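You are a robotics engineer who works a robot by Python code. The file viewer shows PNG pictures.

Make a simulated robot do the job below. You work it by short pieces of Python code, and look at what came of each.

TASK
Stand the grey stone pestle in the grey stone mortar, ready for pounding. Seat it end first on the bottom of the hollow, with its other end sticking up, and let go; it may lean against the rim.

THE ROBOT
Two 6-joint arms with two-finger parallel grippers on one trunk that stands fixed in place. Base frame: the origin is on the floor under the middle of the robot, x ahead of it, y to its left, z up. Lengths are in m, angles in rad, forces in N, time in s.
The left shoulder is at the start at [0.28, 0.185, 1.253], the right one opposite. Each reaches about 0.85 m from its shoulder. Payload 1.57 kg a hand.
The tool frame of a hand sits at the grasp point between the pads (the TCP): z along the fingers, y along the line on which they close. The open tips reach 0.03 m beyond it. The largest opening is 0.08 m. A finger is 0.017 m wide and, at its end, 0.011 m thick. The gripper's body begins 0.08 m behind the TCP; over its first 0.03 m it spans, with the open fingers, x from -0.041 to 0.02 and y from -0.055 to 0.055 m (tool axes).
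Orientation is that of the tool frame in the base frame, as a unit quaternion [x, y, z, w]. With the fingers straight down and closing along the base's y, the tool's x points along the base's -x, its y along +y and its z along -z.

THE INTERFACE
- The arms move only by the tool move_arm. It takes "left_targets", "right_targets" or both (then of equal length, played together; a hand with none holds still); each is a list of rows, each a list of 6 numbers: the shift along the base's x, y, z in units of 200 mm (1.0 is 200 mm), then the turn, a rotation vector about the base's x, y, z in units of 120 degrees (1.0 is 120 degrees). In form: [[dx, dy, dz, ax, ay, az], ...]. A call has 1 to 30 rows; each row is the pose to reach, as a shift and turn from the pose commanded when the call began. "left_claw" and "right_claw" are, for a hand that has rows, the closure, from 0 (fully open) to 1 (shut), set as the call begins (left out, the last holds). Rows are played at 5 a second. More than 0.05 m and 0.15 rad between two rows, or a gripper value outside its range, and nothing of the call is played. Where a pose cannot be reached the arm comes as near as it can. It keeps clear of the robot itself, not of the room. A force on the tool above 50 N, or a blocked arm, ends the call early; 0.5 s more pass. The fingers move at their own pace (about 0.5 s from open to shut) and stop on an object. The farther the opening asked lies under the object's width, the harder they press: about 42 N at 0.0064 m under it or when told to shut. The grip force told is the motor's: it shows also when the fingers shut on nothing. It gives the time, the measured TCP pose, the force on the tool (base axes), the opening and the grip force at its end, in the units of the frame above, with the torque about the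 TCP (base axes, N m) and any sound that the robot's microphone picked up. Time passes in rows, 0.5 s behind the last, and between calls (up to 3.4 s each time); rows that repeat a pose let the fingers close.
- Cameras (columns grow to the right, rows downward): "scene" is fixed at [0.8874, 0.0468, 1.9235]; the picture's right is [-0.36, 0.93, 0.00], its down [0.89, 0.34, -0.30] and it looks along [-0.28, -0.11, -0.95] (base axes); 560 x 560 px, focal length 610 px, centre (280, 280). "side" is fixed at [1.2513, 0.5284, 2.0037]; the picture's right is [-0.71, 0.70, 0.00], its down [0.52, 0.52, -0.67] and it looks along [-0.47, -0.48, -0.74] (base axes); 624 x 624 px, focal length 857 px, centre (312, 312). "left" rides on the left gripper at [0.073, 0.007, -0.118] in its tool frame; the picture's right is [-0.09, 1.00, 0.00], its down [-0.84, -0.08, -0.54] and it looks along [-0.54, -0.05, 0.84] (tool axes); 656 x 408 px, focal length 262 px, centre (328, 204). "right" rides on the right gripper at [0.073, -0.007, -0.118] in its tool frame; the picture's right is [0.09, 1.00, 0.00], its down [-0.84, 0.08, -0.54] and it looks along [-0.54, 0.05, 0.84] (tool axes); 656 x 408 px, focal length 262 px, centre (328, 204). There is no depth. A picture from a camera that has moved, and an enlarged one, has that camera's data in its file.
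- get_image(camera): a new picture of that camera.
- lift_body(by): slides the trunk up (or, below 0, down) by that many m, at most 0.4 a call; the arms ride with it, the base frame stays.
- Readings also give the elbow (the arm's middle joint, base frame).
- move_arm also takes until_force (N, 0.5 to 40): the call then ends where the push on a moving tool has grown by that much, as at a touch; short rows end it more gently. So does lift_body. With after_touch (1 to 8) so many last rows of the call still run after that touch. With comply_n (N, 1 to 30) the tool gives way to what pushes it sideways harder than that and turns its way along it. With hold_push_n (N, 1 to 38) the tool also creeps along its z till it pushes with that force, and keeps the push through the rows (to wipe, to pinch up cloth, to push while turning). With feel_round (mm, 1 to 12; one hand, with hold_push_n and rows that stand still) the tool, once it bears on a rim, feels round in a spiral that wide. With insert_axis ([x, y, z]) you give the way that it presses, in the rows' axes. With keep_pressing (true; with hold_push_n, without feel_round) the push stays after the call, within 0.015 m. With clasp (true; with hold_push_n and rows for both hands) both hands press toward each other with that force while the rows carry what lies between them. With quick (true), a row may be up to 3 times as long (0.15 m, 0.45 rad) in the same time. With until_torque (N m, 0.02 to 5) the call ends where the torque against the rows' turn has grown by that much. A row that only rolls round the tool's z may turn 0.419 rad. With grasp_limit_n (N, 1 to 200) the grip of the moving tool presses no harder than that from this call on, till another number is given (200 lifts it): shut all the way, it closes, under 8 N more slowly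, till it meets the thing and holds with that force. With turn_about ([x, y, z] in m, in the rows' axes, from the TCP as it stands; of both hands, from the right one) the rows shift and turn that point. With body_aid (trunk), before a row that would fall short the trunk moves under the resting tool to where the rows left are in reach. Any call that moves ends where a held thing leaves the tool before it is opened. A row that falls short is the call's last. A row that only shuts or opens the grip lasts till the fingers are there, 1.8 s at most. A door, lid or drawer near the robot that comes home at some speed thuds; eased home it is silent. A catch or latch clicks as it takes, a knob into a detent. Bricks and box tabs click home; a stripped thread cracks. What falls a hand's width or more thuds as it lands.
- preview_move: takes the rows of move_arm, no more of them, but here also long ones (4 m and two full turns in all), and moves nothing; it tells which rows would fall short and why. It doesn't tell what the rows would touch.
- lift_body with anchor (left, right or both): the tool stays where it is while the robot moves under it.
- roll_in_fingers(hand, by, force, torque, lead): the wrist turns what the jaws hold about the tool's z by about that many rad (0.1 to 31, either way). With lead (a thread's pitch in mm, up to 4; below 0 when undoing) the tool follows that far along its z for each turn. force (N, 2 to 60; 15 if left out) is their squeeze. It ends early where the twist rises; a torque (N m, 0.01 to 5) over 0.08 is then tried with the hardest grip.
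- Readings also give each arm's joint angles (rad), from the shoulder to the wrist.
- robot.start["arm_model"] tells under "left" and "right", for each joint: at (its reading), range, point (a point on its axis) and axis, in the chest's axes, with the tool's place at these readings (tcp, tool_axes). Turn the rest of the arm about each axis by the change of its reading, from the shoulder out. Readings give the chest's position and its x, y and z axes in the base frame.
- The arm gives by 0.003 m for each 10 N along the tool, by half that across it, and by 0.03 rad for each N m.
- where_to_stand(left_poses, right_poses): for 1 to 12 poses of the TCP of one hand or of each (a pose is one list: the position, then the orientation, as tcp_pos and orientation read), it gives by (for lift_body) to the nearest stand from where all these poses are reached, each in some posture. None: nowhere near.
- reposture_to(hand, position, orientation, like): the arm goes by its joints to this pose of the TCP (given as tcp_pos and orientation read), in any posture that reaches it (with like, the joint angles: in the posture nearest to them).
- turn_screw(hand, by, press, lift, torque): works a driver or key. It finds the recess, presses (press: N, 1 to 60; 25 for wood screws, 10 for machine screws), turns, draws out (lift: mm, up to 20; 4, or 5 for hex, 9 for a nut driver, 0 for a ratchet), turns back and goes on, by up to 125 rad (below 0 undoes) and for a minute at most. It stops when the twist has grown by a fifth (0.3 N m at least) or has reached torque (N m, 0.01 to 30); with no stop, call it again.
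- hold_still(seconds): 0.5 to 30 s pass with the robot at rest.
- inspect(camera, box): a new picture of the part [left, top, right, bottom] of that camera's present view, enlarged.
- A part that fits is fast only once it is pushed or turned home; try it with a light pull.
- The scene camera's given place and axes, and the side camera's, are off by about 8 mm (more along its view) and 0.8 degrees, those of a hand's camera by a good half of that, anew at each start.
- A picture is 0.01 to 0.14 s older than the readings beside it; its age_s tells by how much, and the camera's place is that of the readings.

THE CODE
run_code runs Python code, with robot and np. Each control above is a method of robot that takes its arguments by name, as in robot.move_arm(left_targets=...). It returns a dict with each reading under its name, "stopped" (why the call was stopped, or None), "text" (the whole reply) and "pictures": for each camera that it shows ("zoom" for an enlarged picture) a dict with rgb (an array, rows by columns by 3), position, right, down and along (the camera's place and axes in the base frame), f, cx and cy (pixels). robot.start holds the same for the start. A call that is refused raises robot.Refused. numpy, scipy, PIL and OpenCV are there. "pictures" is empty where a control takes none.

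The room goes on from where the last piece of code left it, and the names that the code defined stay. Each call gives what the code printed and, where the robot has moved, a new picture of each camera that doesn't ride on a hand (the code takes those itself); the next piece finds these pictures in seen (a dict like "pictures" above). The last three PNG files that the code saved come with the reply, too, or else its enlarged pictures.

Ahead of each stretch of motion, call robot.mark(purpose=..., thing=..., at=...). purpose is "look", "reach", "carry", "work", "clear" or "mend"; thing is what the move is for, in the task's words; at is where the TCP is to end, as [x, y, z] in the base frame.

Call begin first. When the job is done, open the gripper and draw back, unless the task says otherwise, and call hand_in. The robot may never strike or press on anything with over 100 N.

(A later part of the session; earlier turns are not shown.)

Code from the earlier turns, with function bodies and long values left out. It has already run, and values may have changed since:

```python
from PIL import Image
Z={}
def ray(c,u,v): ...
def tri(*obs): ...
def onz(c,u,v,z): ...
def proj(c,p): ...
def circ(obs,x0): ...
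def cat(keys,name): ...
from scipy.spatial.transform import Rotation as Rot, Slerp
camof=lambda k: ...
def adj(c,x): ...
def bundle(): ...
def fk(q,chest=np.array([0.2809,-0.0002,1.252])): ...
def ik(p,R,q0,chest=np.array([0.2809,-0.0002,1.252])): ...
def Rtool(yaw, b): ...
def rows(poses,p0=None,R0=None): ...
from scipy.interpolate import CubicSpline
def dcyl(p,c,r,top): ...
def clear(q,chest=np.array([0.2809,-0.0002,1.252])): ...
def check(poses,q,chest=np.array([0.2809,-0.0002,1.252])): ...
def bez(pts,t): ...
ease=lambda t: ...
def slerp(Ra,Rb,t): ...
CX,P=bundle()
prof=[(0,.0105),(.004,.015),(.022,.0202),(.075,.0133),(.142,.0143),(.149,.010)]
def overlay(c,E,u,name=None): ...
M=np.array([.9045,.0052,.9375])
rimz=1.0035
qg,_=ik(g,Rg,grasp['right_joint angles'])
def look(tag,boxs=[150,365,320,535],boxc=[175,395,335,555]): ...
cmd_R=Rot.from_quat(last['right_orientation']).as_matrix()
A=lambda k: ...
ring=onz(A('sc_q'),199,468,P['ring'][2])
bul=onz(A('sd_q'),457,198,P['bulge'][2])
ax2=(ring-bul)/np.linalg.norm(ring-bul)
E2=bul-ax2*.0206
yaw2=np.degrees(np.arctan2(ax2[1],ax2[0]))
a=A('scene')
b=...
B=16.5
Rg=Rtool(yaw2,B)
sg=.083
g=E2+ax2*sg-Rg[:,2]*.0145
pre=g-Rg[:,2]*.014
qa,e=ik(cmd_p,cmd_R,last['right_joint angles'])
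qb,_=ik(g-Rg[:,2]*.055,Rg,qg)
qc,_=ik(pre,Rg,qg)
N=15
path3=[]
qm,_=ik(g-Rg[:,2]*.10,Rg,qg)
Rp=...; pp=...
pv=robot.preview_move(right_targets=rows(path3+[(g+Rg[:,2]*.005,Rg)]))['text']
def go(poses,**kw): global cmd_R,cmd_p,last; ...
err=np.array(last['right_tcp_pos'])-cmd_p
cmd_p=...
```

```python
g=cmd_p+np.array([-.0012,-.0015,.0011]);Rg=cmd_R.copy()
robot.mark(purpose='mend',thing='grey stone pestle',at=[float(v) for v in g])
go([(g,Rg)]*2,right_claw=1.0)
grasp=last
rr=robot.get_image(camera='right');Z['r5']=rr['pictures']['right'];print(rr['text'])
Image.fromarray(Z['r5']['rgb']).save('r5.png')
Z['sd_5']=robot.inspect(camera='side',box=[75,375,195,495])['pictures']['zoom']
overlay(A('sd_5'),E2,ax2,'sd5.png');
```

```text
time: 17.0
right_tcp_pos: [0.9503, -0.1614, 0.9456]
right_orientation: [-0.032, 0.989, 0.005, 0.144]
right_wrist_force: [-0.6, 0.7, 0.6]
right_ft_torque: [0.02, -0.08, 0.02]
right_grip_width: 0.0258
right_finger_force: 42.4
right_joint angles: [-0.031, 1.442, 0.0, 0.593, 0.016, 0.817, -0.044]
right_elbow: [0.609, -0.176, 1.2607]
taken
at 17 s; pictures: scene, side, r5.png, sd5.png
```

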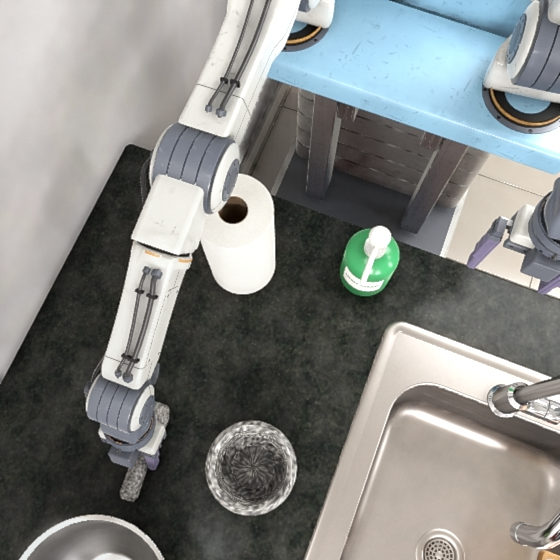

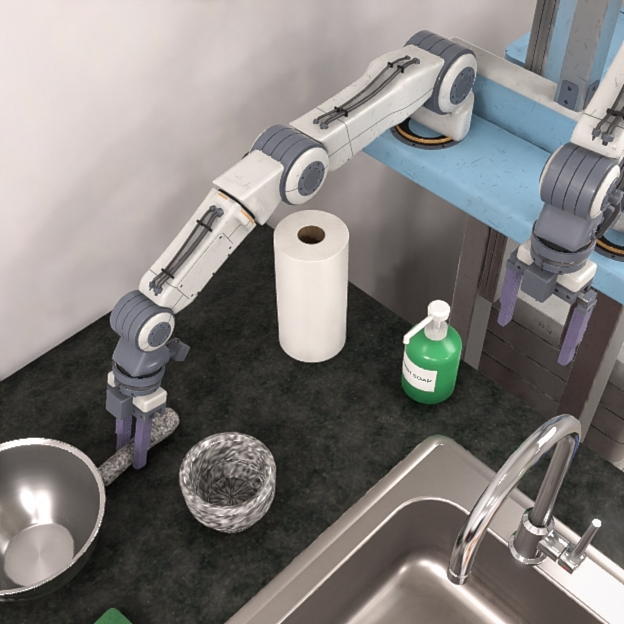

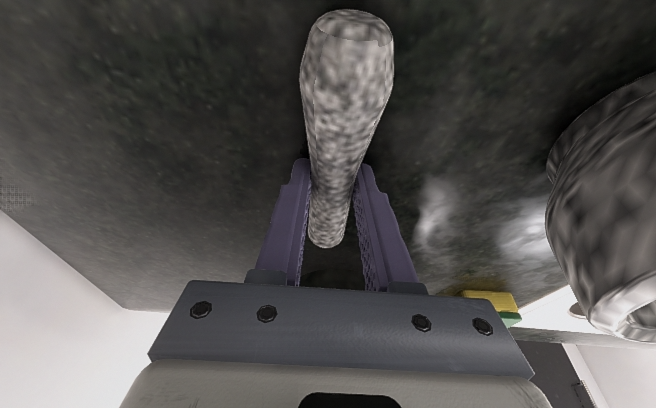

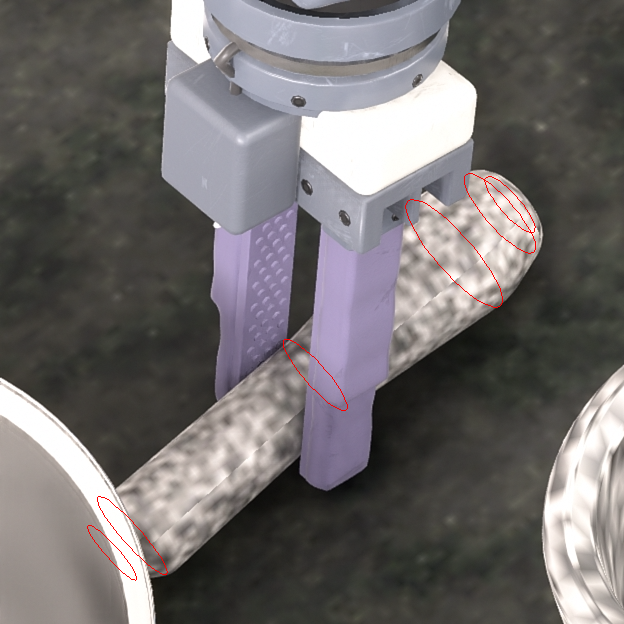

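```python
tg=np.array(grasp['right_tcp_pos']);RG=Rot.from_quat(grasp['right_orientation']).as_matrix()
Et=RG.T@(E2+[-.0005,0,0]-tg);ut=RG.T@ax2;Et[1]=0;ut[1]=0;ut/=np.linalg.norm(ut);print(Et,ut)
robot.mark(purpose='carry',thing='grey stone pestle',at=[0.934,0.0057,1.02])
p0=cmd_p.copy()
go([(p0+np.array([-.010,0,.025])*ease(t),Rg) for t in np.arange(1,5)/4])
Z['r6']=robot.get_image(camera='right')['pictures']['right']
Image.fromarray(np.hstack([Z[k]['rgb'][:300,240:440] for k in ('r5','r6')])).resize((1200,900),Image.LANCZOS).save('cmp.png')
Z['sd_6']=robot.inspect(camera='side',box=[75,365,195,485])['pictures']['zoom']
t=np.array(last['right_tcp_pos']);R=Rot.from_quat(last['right_orientation']).as_matrix()
overlay(A('sd_6'),t+R@Et,R@ut,'sd6.png');
```

```text
[ 0.07840179  0.         -0.01272357] [-0.94263536  0.          0.33382416]
time: 18.8
right_tcp_pos: [0.9428, -0.1598, 0.9722]
right_orientation: [-0.033, 0.989, 0.005, 0.144]
right_wrist_force: [0.5, 0.6, -2.8]
right_ft_torque: [0.04, -0.06, -0.01]
right_grip_width: 0.0258
right_finger_force: 42.3
right_joint angles: [-0.033, 1.316, 0.0, 0.771, 0.016, 0.764, -0.044]
right_elbow: [0.6078, -0.1747, 1.2998]
at 19 s; pictures: scene, side, cmp.png, sd6.png
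```

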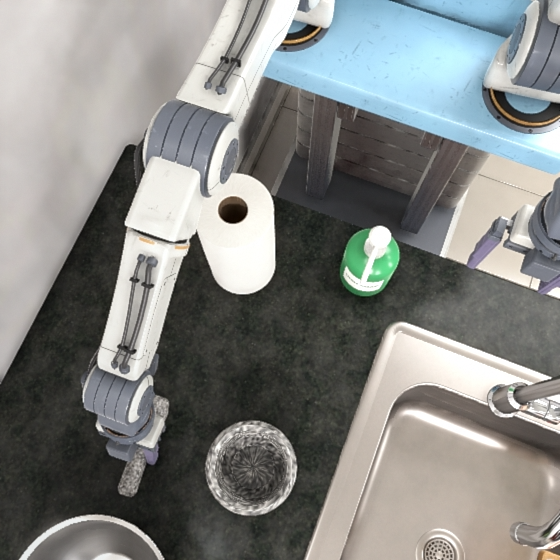

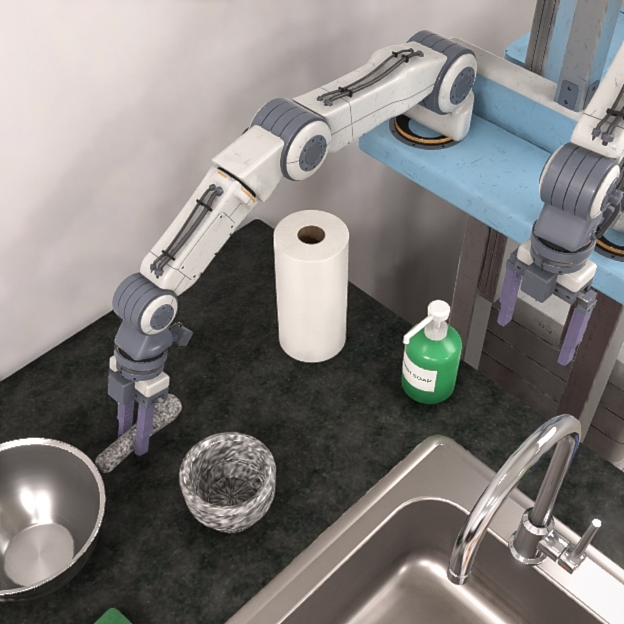

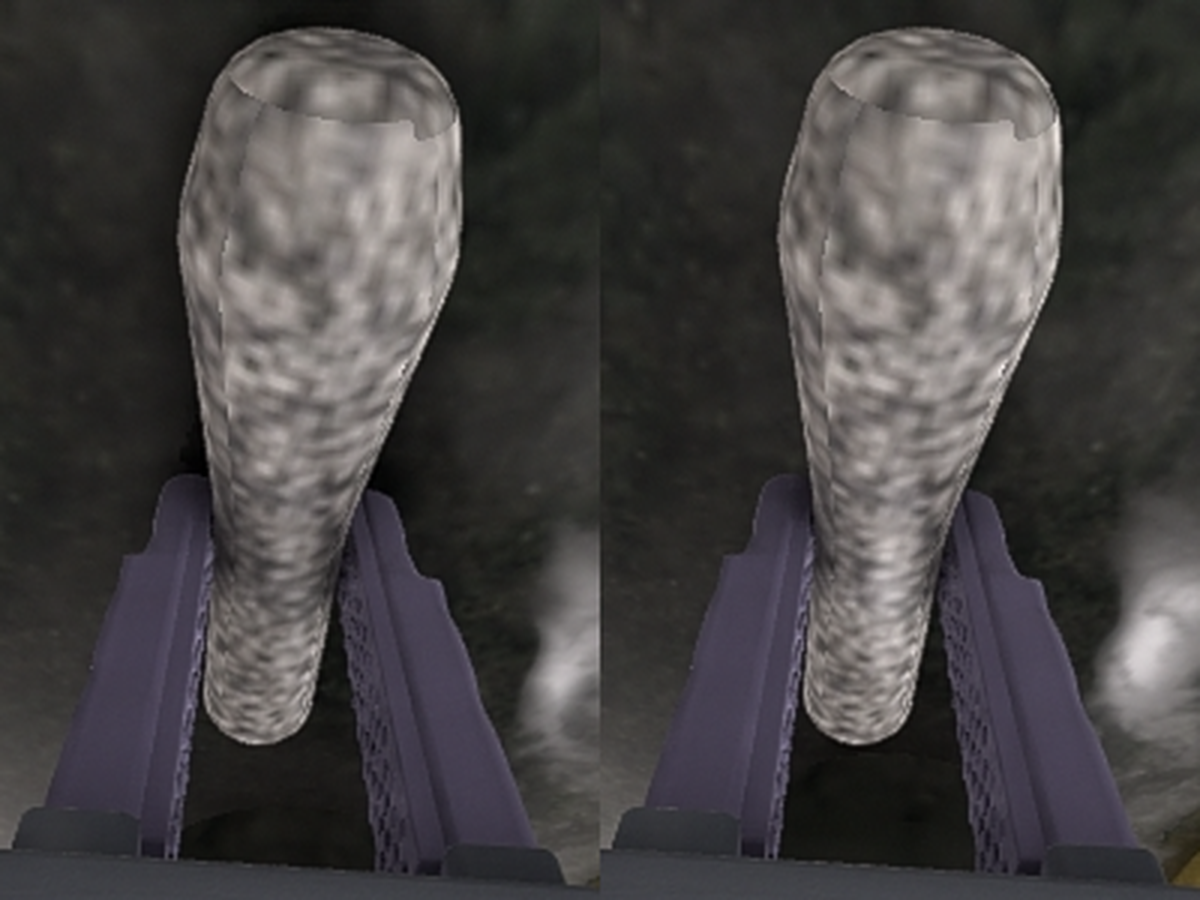

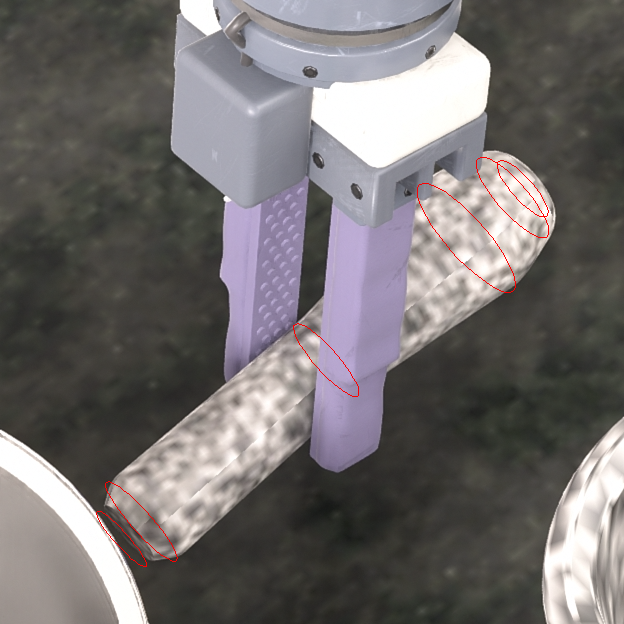

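```python
Et=Et-ut*.0018
rel=np.degrees(np.arcsin(ut[2]));lean=26;ps=1
Rf=Rtool(ps,rel+90-lean)
Eh=np.array([M[0]-.002,M[1],rimz+.022]);th=Eh-Rf@Et;print(rel,th,Rf@ut)
cmd_p=np.array(last['right_tcp_pos'])-[.001,.0007,.0005]
qa,_=ik(cmd_p,cmd_R,last['right_joint angles'])
q1,_=ik(np.array([.925,-.148,1.045]),Rtool(3.3,37),qa);q1[4]=.03;q1[6]=-.04
q2,_=ik(np.array([.925,-.085,1.108]),Rtool(8.8,64),q1);q2[4]=.18;q2[6]=-.12
qh,_=ik(th,Rf,[-.4,1,0,1.5,.5,-.7,-.3])
print(np.array([qa,q1,q2,qh]).round(2))
sp=CubicSpline([0,.3,.64,1],np.array([qa,q1,q2,qh]),bc_type='natural')
N=24;path4=[];pp,Rp=cmd_p,cmd_R
for t in np.arange(1,N+1)/N:
    q=sp(ease(t));p,R,_=fk(q);R=Rot.from_matrix(R).as_matrix();path4.append((p,R))
    cl=min(dcyl(p+R@(Et+ut*s),M[:2],.066,rimz)-r for s,r in prof)
    print(p.round(3),q.round(2),[float(c) for c in clear(q)],(p+R@Et).round(3),round(cl,3),round(dcyl(p+R@[.085,0,-.118],M[:2],.066,rimz),3),round(np.linalg.norm(p-pp),3),round(Rot.from_matrix(R@Rp.T).magnitude(),3));pp,Rp=p,R
print(robot.preview_move(right_targets=rows(path4))['text'])
```

```text
19.501051513131348 [0.92480139 0.00558927 1.10357569] [0.43830438 0.00765063 0.89879405]
[[-0.03  1.31  0.    0.78  0.01  0.76 -0.04]
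 [-0.06  0.94  0.    1.46  0.03  0.09 -0.04]
 [-0.15  0.86  0.    1.75  0.18 -0.59 -0.12]
 [-0.42  1.07  0.    1.64  0.46 -1.06 -0.19]]
[ 0.942 -0.16   0.976] [-0.04  1.29  0.    0.82  0.01  0.72 -0.04] [0.157, 0.274] [ 0.862 -0.165  0.964] 0.084 0.137 0.004 0.02
[ 0.943 -0.159  0.982] [-0.04  1.25  0.    0.88  0.01  0.67 -0.04] [0.162, 0.28] [ 0.863 -0.164  0.968] 0.083 0.138 0.006 0.027
[ 0.942 -0.158  0.989] [-0.04  1.21  0.    0.96  0.01  0.6  -0.04] [0.166, 0.287] [ 0.863 -0.164  0.973] 0.082 0.141 0.007 0.033
[ 0.941 -0.157  0.998] [-0.04  1.16  0.    1.04  0.01  0.52 -0.03] [0.165, 0.288] [ 0.862 -0.162  0.978] 0.081 0.143 0.009 0.04
[ 0.938 -0.156  1.008] [-0.04  1.11  0.    1.14  0.01  0.44 -0.03] [0.159, 0.283] [ 0.861 -0.161  0.985] 0.08 0.147 0.01 0.045
[ 0.935 -0.154  1.019] [-0.05  1.06  0.    1.24  0.02  0.34 -0.03] [0.152, 0.276] [ 0.858 -0.159  0.991] 0.078 0.151 0.012 0.051
[ 0.93  -0.151  1.03 ] [-0.05  1.01  0.    1.34  0.02  0.24 -0.03] [0.145, 0.269] [ 0.856 -0.156  0.998] 0.076 0.155 0.012 0.057
[ 0.926 -0.148  1.042] [-0.06  0.96  0.    1.43  0.03  0.13 -0.04] [0.137, 0.262] [ 0.854 -0.153  1.005] 0.074 0.158 0.013 0.063
[ 0.923 -0.145  1.053] [-0.06  0.92  0.    1.52  0.04  0.01 -0.05] [0.131, 0.255] [ 0.853 -0.15   1.012] 0.072 0.16 0.013 0.069
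[ 0.921 -0.141  1.065] [-0.07  0.88  0.    1.59  0.05 -0.1  -0.06] [0.126, 0.249] [ 0.854 -0.145  1.019] 0.069 0.16 0.012 0.074
[ 0.921 -0.136  1.076] [-0.08  0.86  0.    1.65  0.08 -0.22 -0.07] [0.124, 0.245] [ 0.858 -0.14   1.025] 0.066 0.158 0.012 0.078
[ 0.921 -0.13   1.086] [-0.1   0.85  0.    1.7   0.1  -0.33 -0.08] [0.12, 0.241] [ 0.863 -0.134  1.031] 0.063 0.153 0.012 0.078
[ 0.923 -0.122  1.096] [-0.12  0.85  0.    1.73  0.13 -0.44 -0.1 ] [0.111, 0.237] [ 0.869 -0.126  1.036] 0.06 0.146 0.012 0.076
[ 0.925 -0.113  1.104] [-0.14  0.85  0.    1.75  0.16 -0.54 -0.11] [0.103, 0.228] [ 0.876 -0.117  1.039] 0.055 0.137 0.012 0.072
[ 0.928 -0.102  1.109] [-0.17  0.86  0.    1.76  0.2  -0.62 -0.13] [0.097, 0.215] [ 0.882 -0.106  1.042] 0.047 0.126 0.013 0.066
[ 0.93  -0.089  1.113] [-0.2   0.89  0.    1.75  0.23 -0.7  -0.14] [0.093, 0.2] [ 0.888 -0.092  1.043] 0.038 0.114 0.014 0.059
[ 0.931 -0.075  1.114] [-0.23  0.91  0.    1.74  0.27 -0.77 -0.15] [0.091, 0.186] [ 0.893 -0.078  1.042] 0.03 0.101 0.014 0.052
[ 0.932 -0.06   1.114] [-0.26  0.94  0.    1.73  0.3  -0.84 -0.16] [0.092, 0.171] [ 0.898 -0.062  1.041] 0.025 0.088 0.015 0.046
[ 0.932 -0.046  1.113] [-0.3   0.96  0.    1.71  0.34 -0.89 -0.16] [0.094, 0.157] [ 0.901 -0.048  1.038] 0.023 0.077 0.015 0.04
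[ 0.931 -0.032  1.111] [-0.33  0.99  0.    1.69  0.37 -0.94 -0.17] [0.097, 0.144] [ 0.902 -0.033  1.035] 0.02 0.067 0.014 0.035
[ 0.93  -0.02   1.109] [-0.36  1.02  0.    1.68  0.4  -0.98 -0.18] [0.101, 0.132] [ 0.903 -0.021  1.032] 0.017 0.06 0.013 0.03
[ 0.928 -0.009  1.107] [-0.38  1.04  0.    1.66  0.42 -1.01 -0.18] [0.105, 0.123] [ 0.903 -0.01   1.03 ] 0.015 0.055 0.011 0.025
[ 9.260e-01 -1.000e-03  1.105e+00] [-0.4   1.06  0.    1.65  0.44 -1.04 -0.19] [0.108, 0.115] [ 9.030e-01 -1.000e-03  1.027e+00] 0.012 0.052 0.009 0.02
[0.925 0.006 1.104] [-0.42  1.07  0.    1.64  0.46 -1.06 -0.19] [0.11, 0.109] [0.903 0.005 1.026] 0.011 0.05 0.007 0.015
every row is in reach
at 19 s; pictures: scene, side
```

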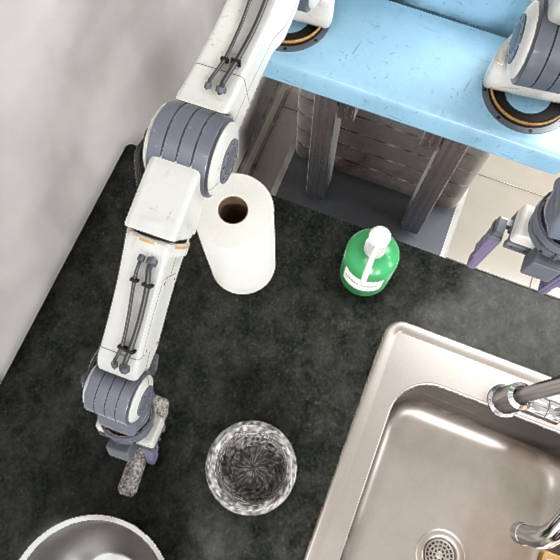

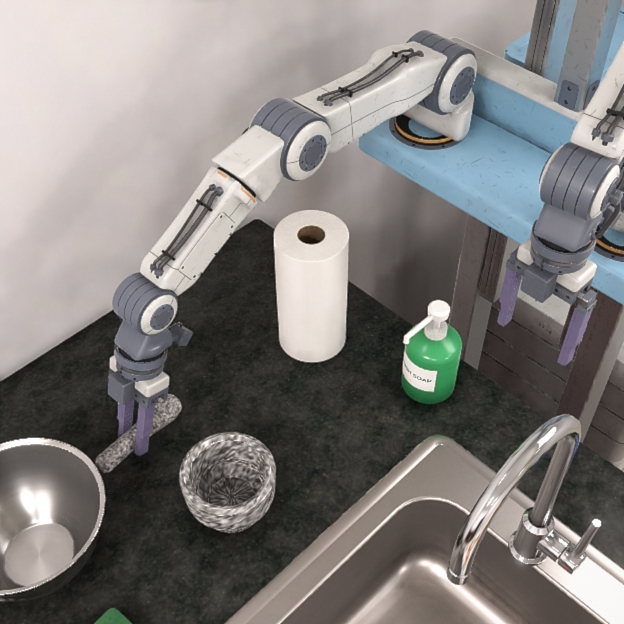

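```python
robot.mark(purpose='carry',thing='grey stone pestle',at=[0.933,0.0057,1.02])
go(path4)
print(cmd_p,Rot.from_matrix(cmd_R).as_quat())
look('7',boxs=[140,335,340,535])
```

```text
time: 24.1
right_tcp_pos: [0.9237, 0.0044, 1.1039]
right_orientation: [-0.006, 0.747, 0.007, 0.665]
right_wrist_force: [0.9, -0.2, -3.5]
right_ft_torque: [0.01, 0.0, -0.02]
right_grip_width: 0.0258
right_finger_force: 42.0
right_joint angles: [-0.414, 1.068, 0.0, 1.642, 0.454, -1.061, -0.183]
right_elbow: [0.5584, -0.0599, 1.3777]
[0.9248014  0.00558928 1.1035757 ] [-0.00651044  0.7460229   0.00581087  0.66586311]
end [0.90119515 0.00418211 1.02588205] axis [0.44064338 0.00582704 0.89766333]
at 24 s; pictures: scene, side, r7.png, sd_7.png, sc_7.png
```

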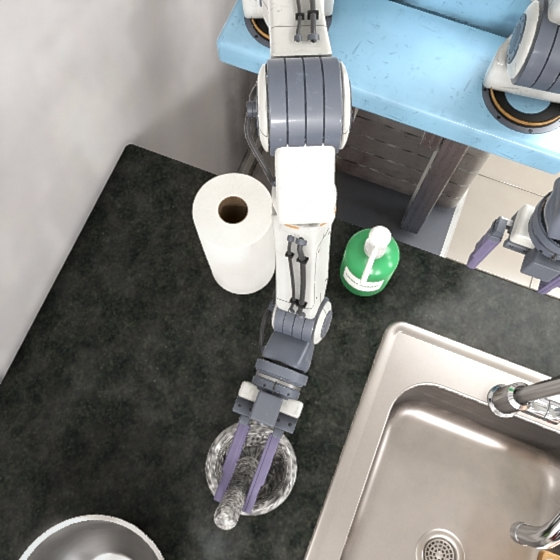

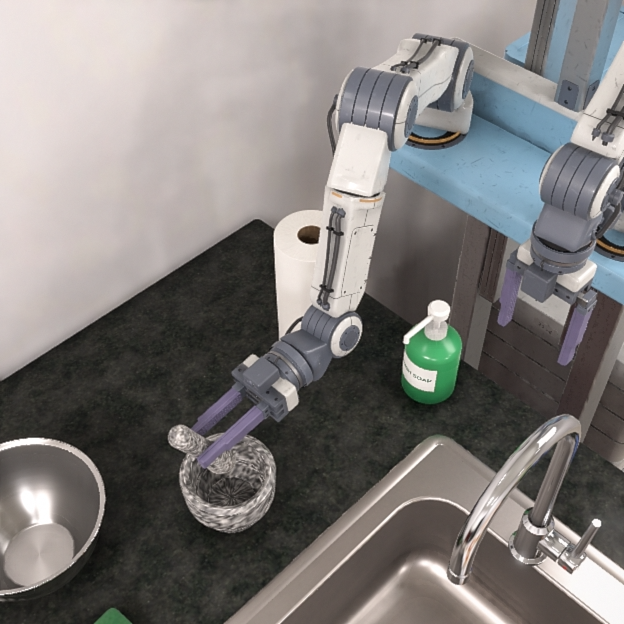

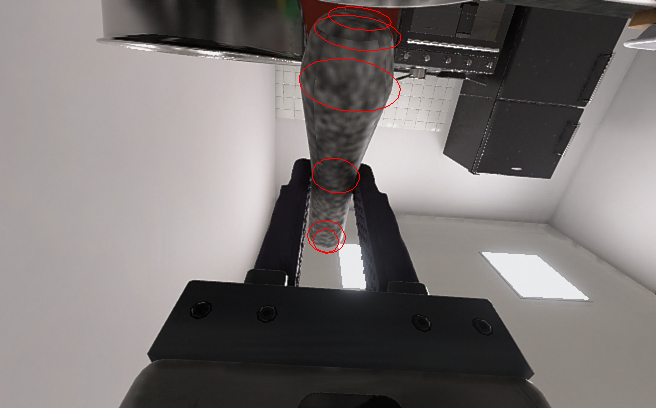

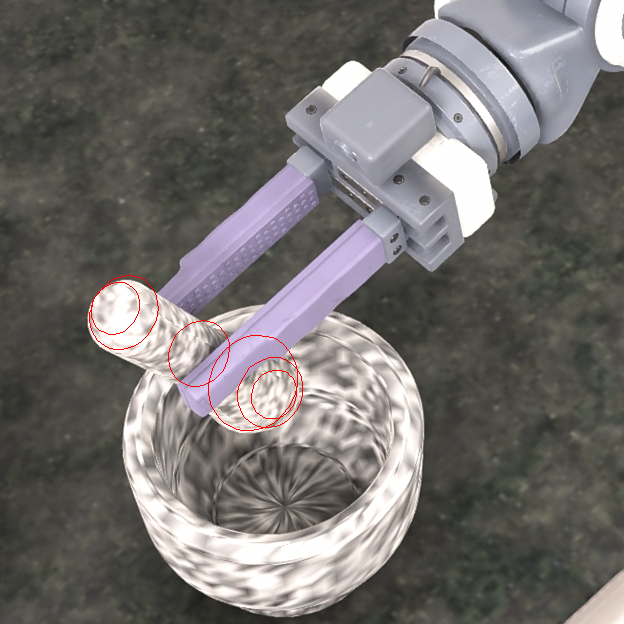

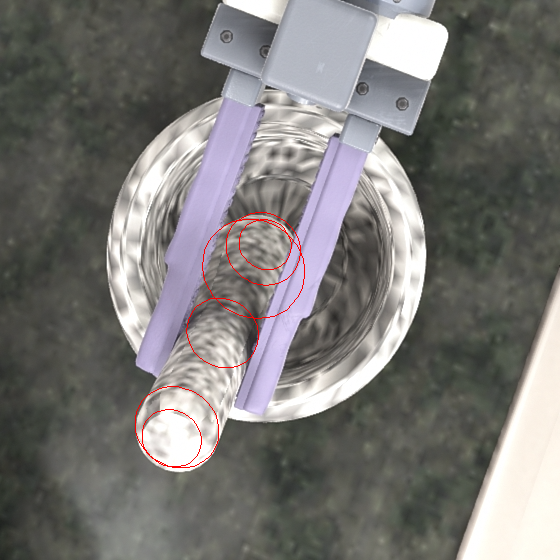

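```python
p0=cmd_p.copy()
dz=[.01,.02,.03,.04,.05,.06,.07,.075,.079,.0815,.083,.0845,.086,.0875,.089,.0905,.092]
path5=[(p0+np.array([.0055*min(1,d/.07),.0003*min(1,d/.07),-d]),cmd_R.copy()) for d in dz]
check([path5[-1]],last['right_joint angles'])
robot.mark(purpose='carry',thing='grey stone pestle',at=[0.9295,0.005,1.02])
go(path5,until_force=3)
look('8',boxs=[150,370,330,550])
```

```text
[0.93  0.006 1.012] [-0.41  1.33  0.    1.45  0.44 -1.12 -0.15] 0.0 (np.float64(0.089), np.float64(0.09))
time: 28.8
right_tcp_pos: [0.93, 0.0054, 1.0202]
right_orientation: [-0.006, 0.747, 0.007, 0.665]
right_wrist_force: [0.0, 0.9, -1.8]
right_ft_torque: [0.01, -0.03, 0.02]
right_grip_width: 0.0258
right_finger_force: 41.9
right_joint angles: [-0.41, 1.302, 0.0, 1.468, 0.435, -1.115, -0.152]
right_elbow: [0.5759, -0.0552, 1.3042]
stopped in row 14 (right hand): the force on the tool changed by as much as was asked; the commanded pose now lies on the row's line, as far along as the tool got
end [0.90749515 0.00518211 0.94218205] axis [0.44064338 0.00582704 0.89766333]
at 29 s; pictures: scene, side, r8.png, sd_8.png, sc_8.png
```

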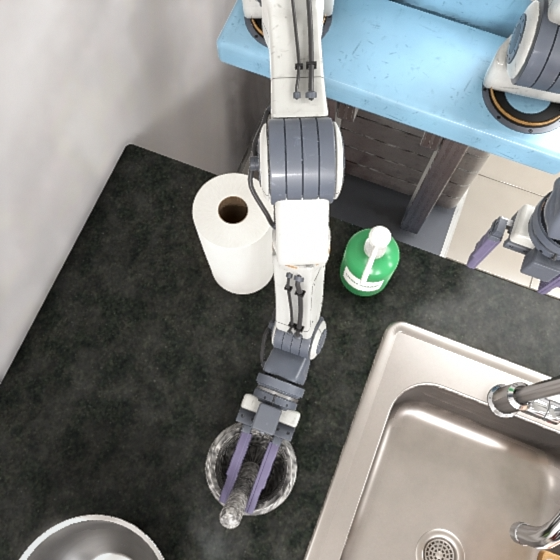

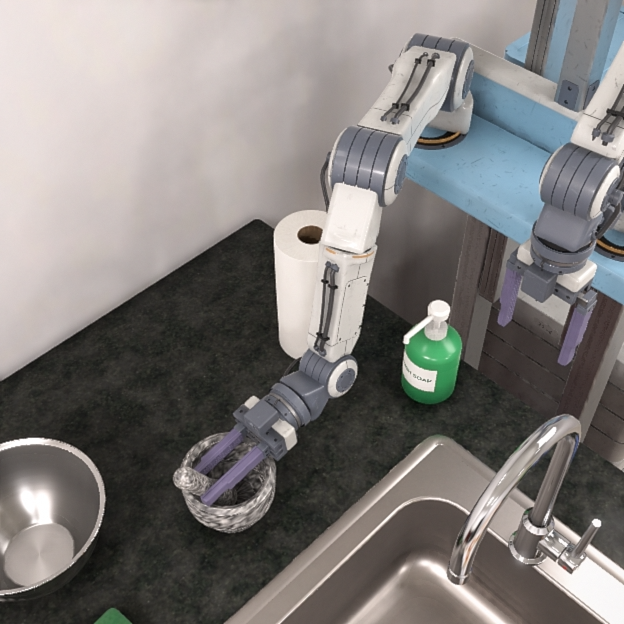

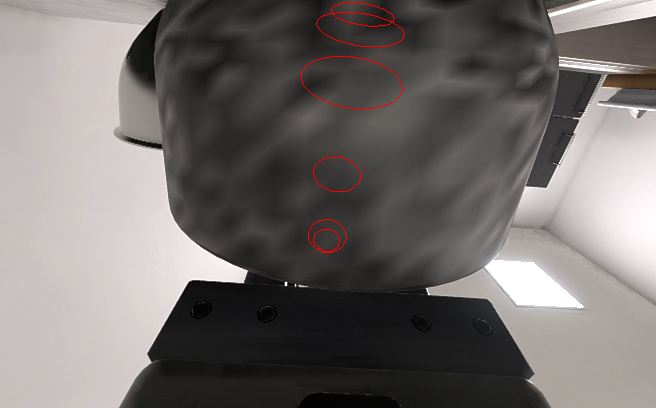

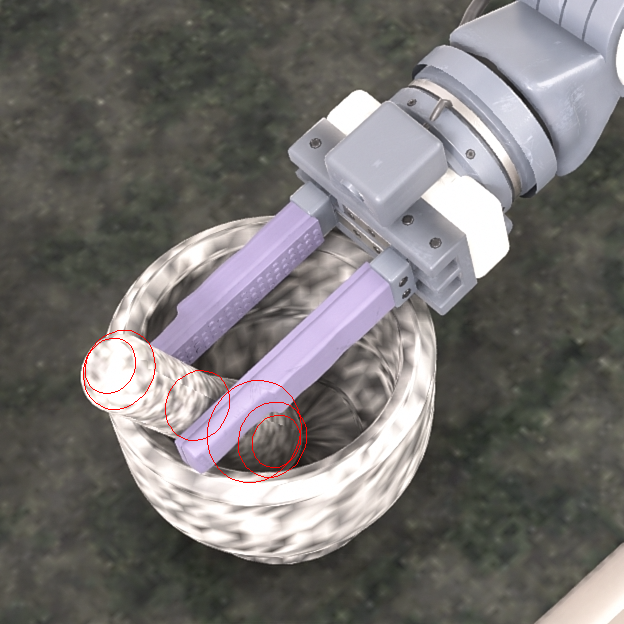

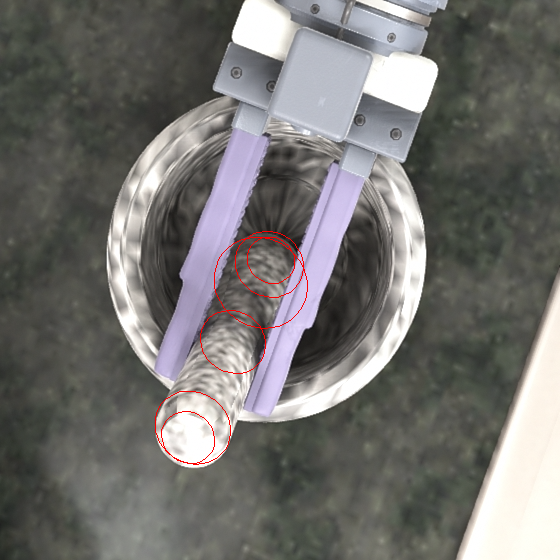

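```python
robot.mark(purpose='clear',thing='grey stone pestle',at=[0.885,0.005,1.16])
go([(cmd_p.copy(),cmd_R.copy())],right_claw=0.0)
look('9',boxs=[150,370,330,550])
p0=cmd_p.copy()
path6=[(bez([p0,p0+[-.012,0,.06],p0+[-.05,0,.14]],ease(t)),cmd_R.copy()) for t in np.arange(1,10)/9]
check(path6,last['right_joint angles']);print(robot.preview_move(right_targets=rows(path6))['text'])
```

```text
time: 29.6
right_tcp_pos: [0.9298, 0.0044, 1.0211]
right_orientation: [-0.006, 0.746, 0.008, 0.666]
right_wrist_force: [-0.7, -0.2, -1.0]
right_mean force: [0.29, 0.13, -0.39]
right_ft_torque: [-0.01, 0.0, 0.0]
right_grip_width: 0.0795
right_finger_force: 0.0
right_joint angles: [-0.41, 1.302, 0.0, 1.47, 0.433, -1.119, -0.15]
right_elbow: [0.5809, -0.0523, 1.3049]
end [0.9075148  0.00427098 0.94301882] axis [0.4381108  0.00504533 0.89890682]
[0.928 0.005 1.028] [-0.41  1.28  0.    1.49  0.44 -1.12 -0.15] 0.0 (np.float64(0.092), np.float64(0.093))
[0.926 0.005 1.04 ] [-0.42  1.24  0.    1.53  0.44 -1.12 -0.15] 0.0 (np.float64(0.094), np.float64(0.093))
[0.921 0.005 1.056] [-0.42  1.19  0.    1.58  0.45 -1.12 -0.16] 0.0 (np.float64(0.097), np.float64(0.093))
[0.915 0.005 1.075] [-0.43  1.13  0.    1.64  0.45 -1.12 -0.16] 0.0 (np.float64(0.1), np.float64(0.093))
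[0.908 0.005 1.096] [-0.43  1.07  0.    1.7   0.46 -1.11 -0.16] 0.0 (np.float64(0.102), np.float64(0.092))
[0.9   0.005 1.116] [-0.44  1.    0.    1.76  0.47 -1.11 -0.17] 0.0 (np.float64(0.105), np.float64(0.094))
[0.891 0.005 1.135] [-0.45  0.94  0.    1.81  0.48 -1.1  -0.18] 0.0 (np.float64(0.107), np.float64(0.101))
[0.885 0.005 1.15 ] [-0.46  0.89  0.    1.85  0.49 -1.1  -0.18] 0.0 (np.float64(0.109), np.float64(0.108))
[0.88  0.005 1.16 ] [-0.46  0.86  0.    1.88  0.5  -1.09 -0.19] 0.0 (np.float64(0.111), np.float64(0.114))
every row is in reach
at 30 s; pictures: scene, side, r9.png, sd_9.png, sc_9.png
```

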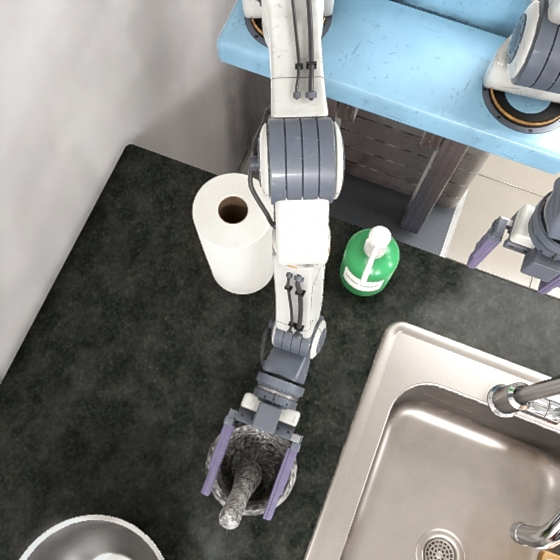

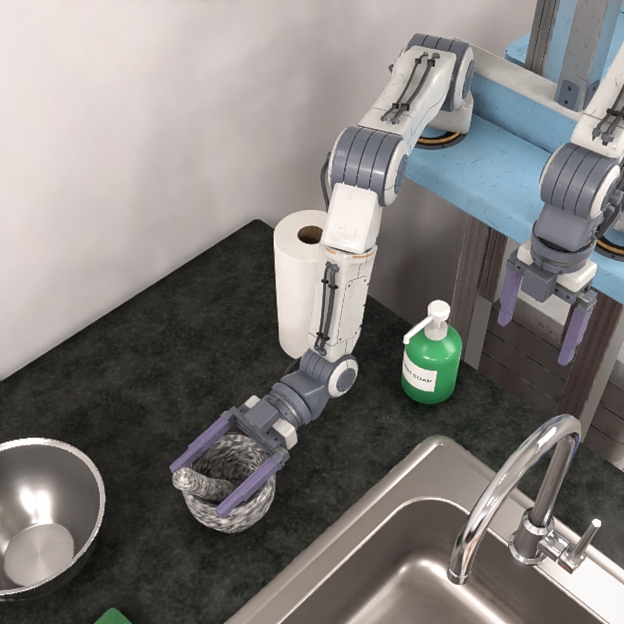

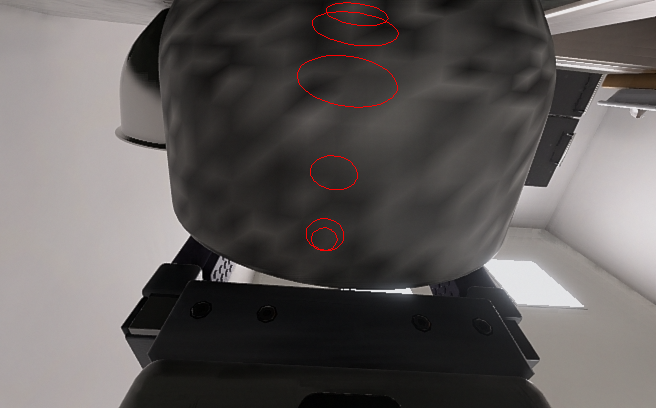

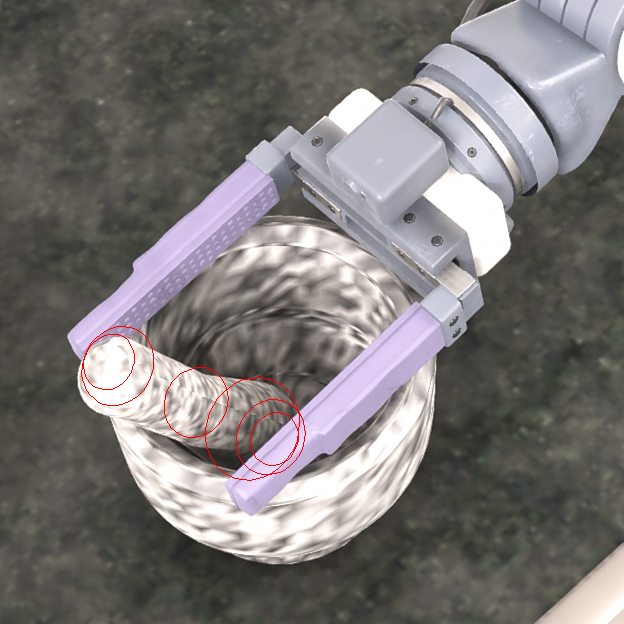

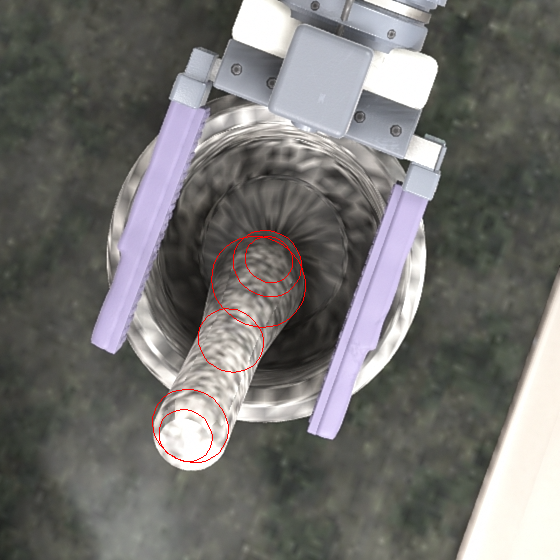

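```python
robot.mark(purpose='clear',thing='grey stone pestle',at=[0.875,0.005,1.18])
path6=[(bez([p0,p0+[-.012,0,.07],p0+[-.055,0,.16]],ease(t)),cmd_R.copy()) for t in np.arange(1,10)/9]
go(path6)
Z['sd_e']=robot.inspect(camera='side',box=[150,370,330,550])['pictures']['zoom']
Z['sc_e']=robot.inspect(camera='scene',box=[175,395,335,555])['pictures']['zoom']
for k in ('sd_e','sc_e'):Image.fromarray(Z[k]['rgb']).save(k+'.png')
```

```text
time: 32.7
right_tcp_pos: [0.8733, 0.005, 1.1806]
right_orientation: [-0.006, 0.746, 0.008, 0.666]
right_wrist_force: [-0.1, 0.2, -0.5]
right_ft_torque: [0.01, 0.01, 0.02]
right_grip_width: 0.0795
right_finger_force: 0.1
right_joint angles: [-0.464, 0.799, 0.0, 1.913, 0.506, -1.073, -0.202]
right_elbow: [0.5153, -0.067, 1.4537]
at 33 s; pictures: scene, side, sd_e.png, sc_e.png
```

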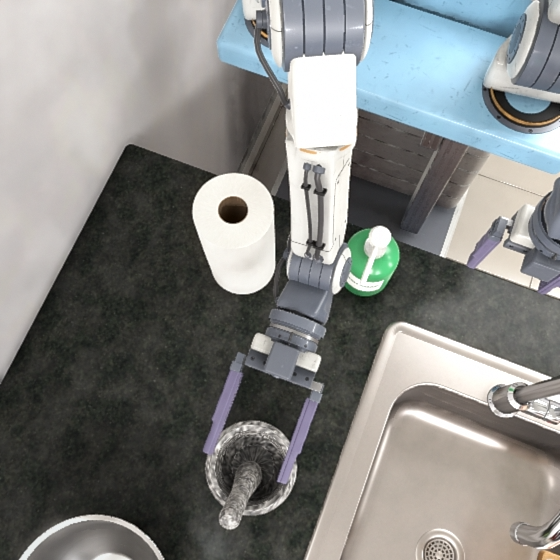

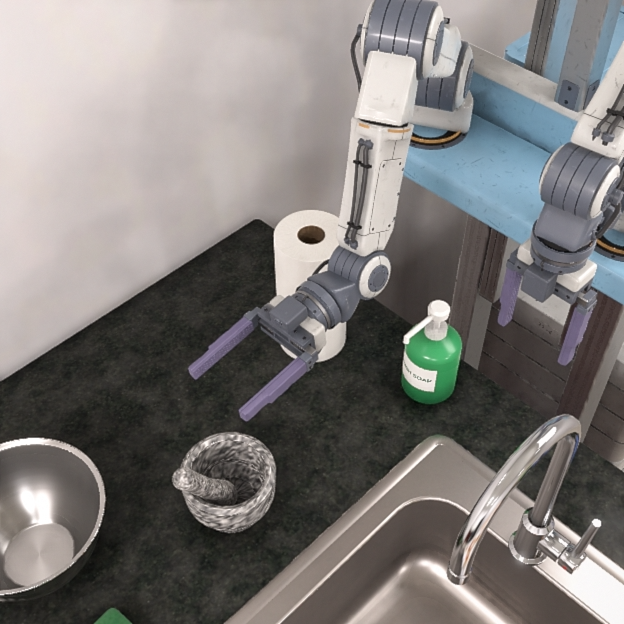

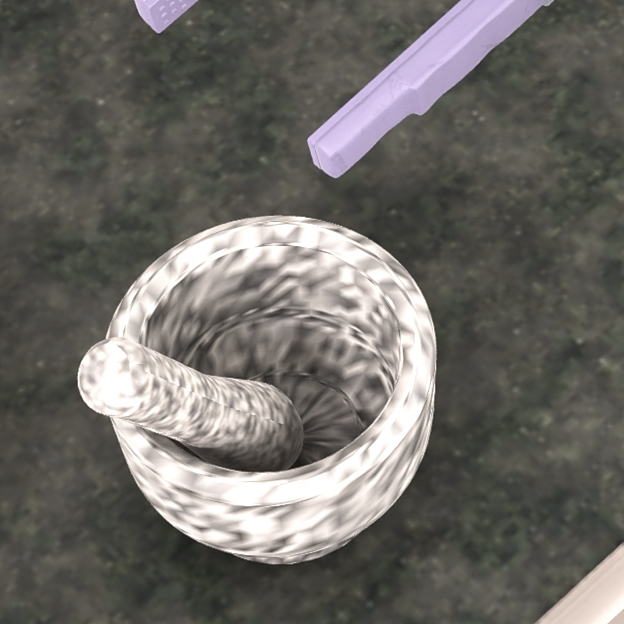

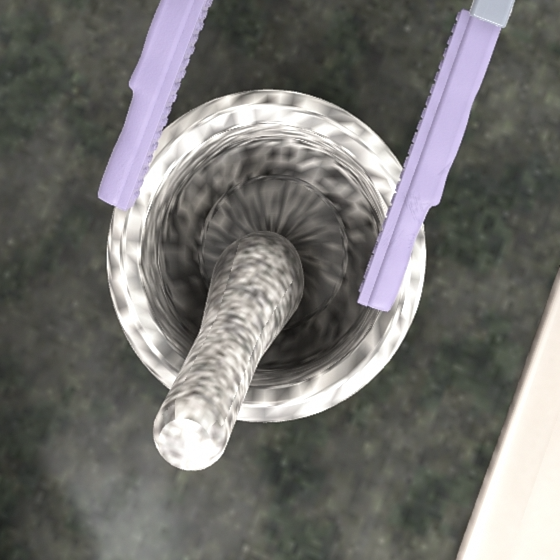

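Request:
hand_in()

```text
Handed in.
```

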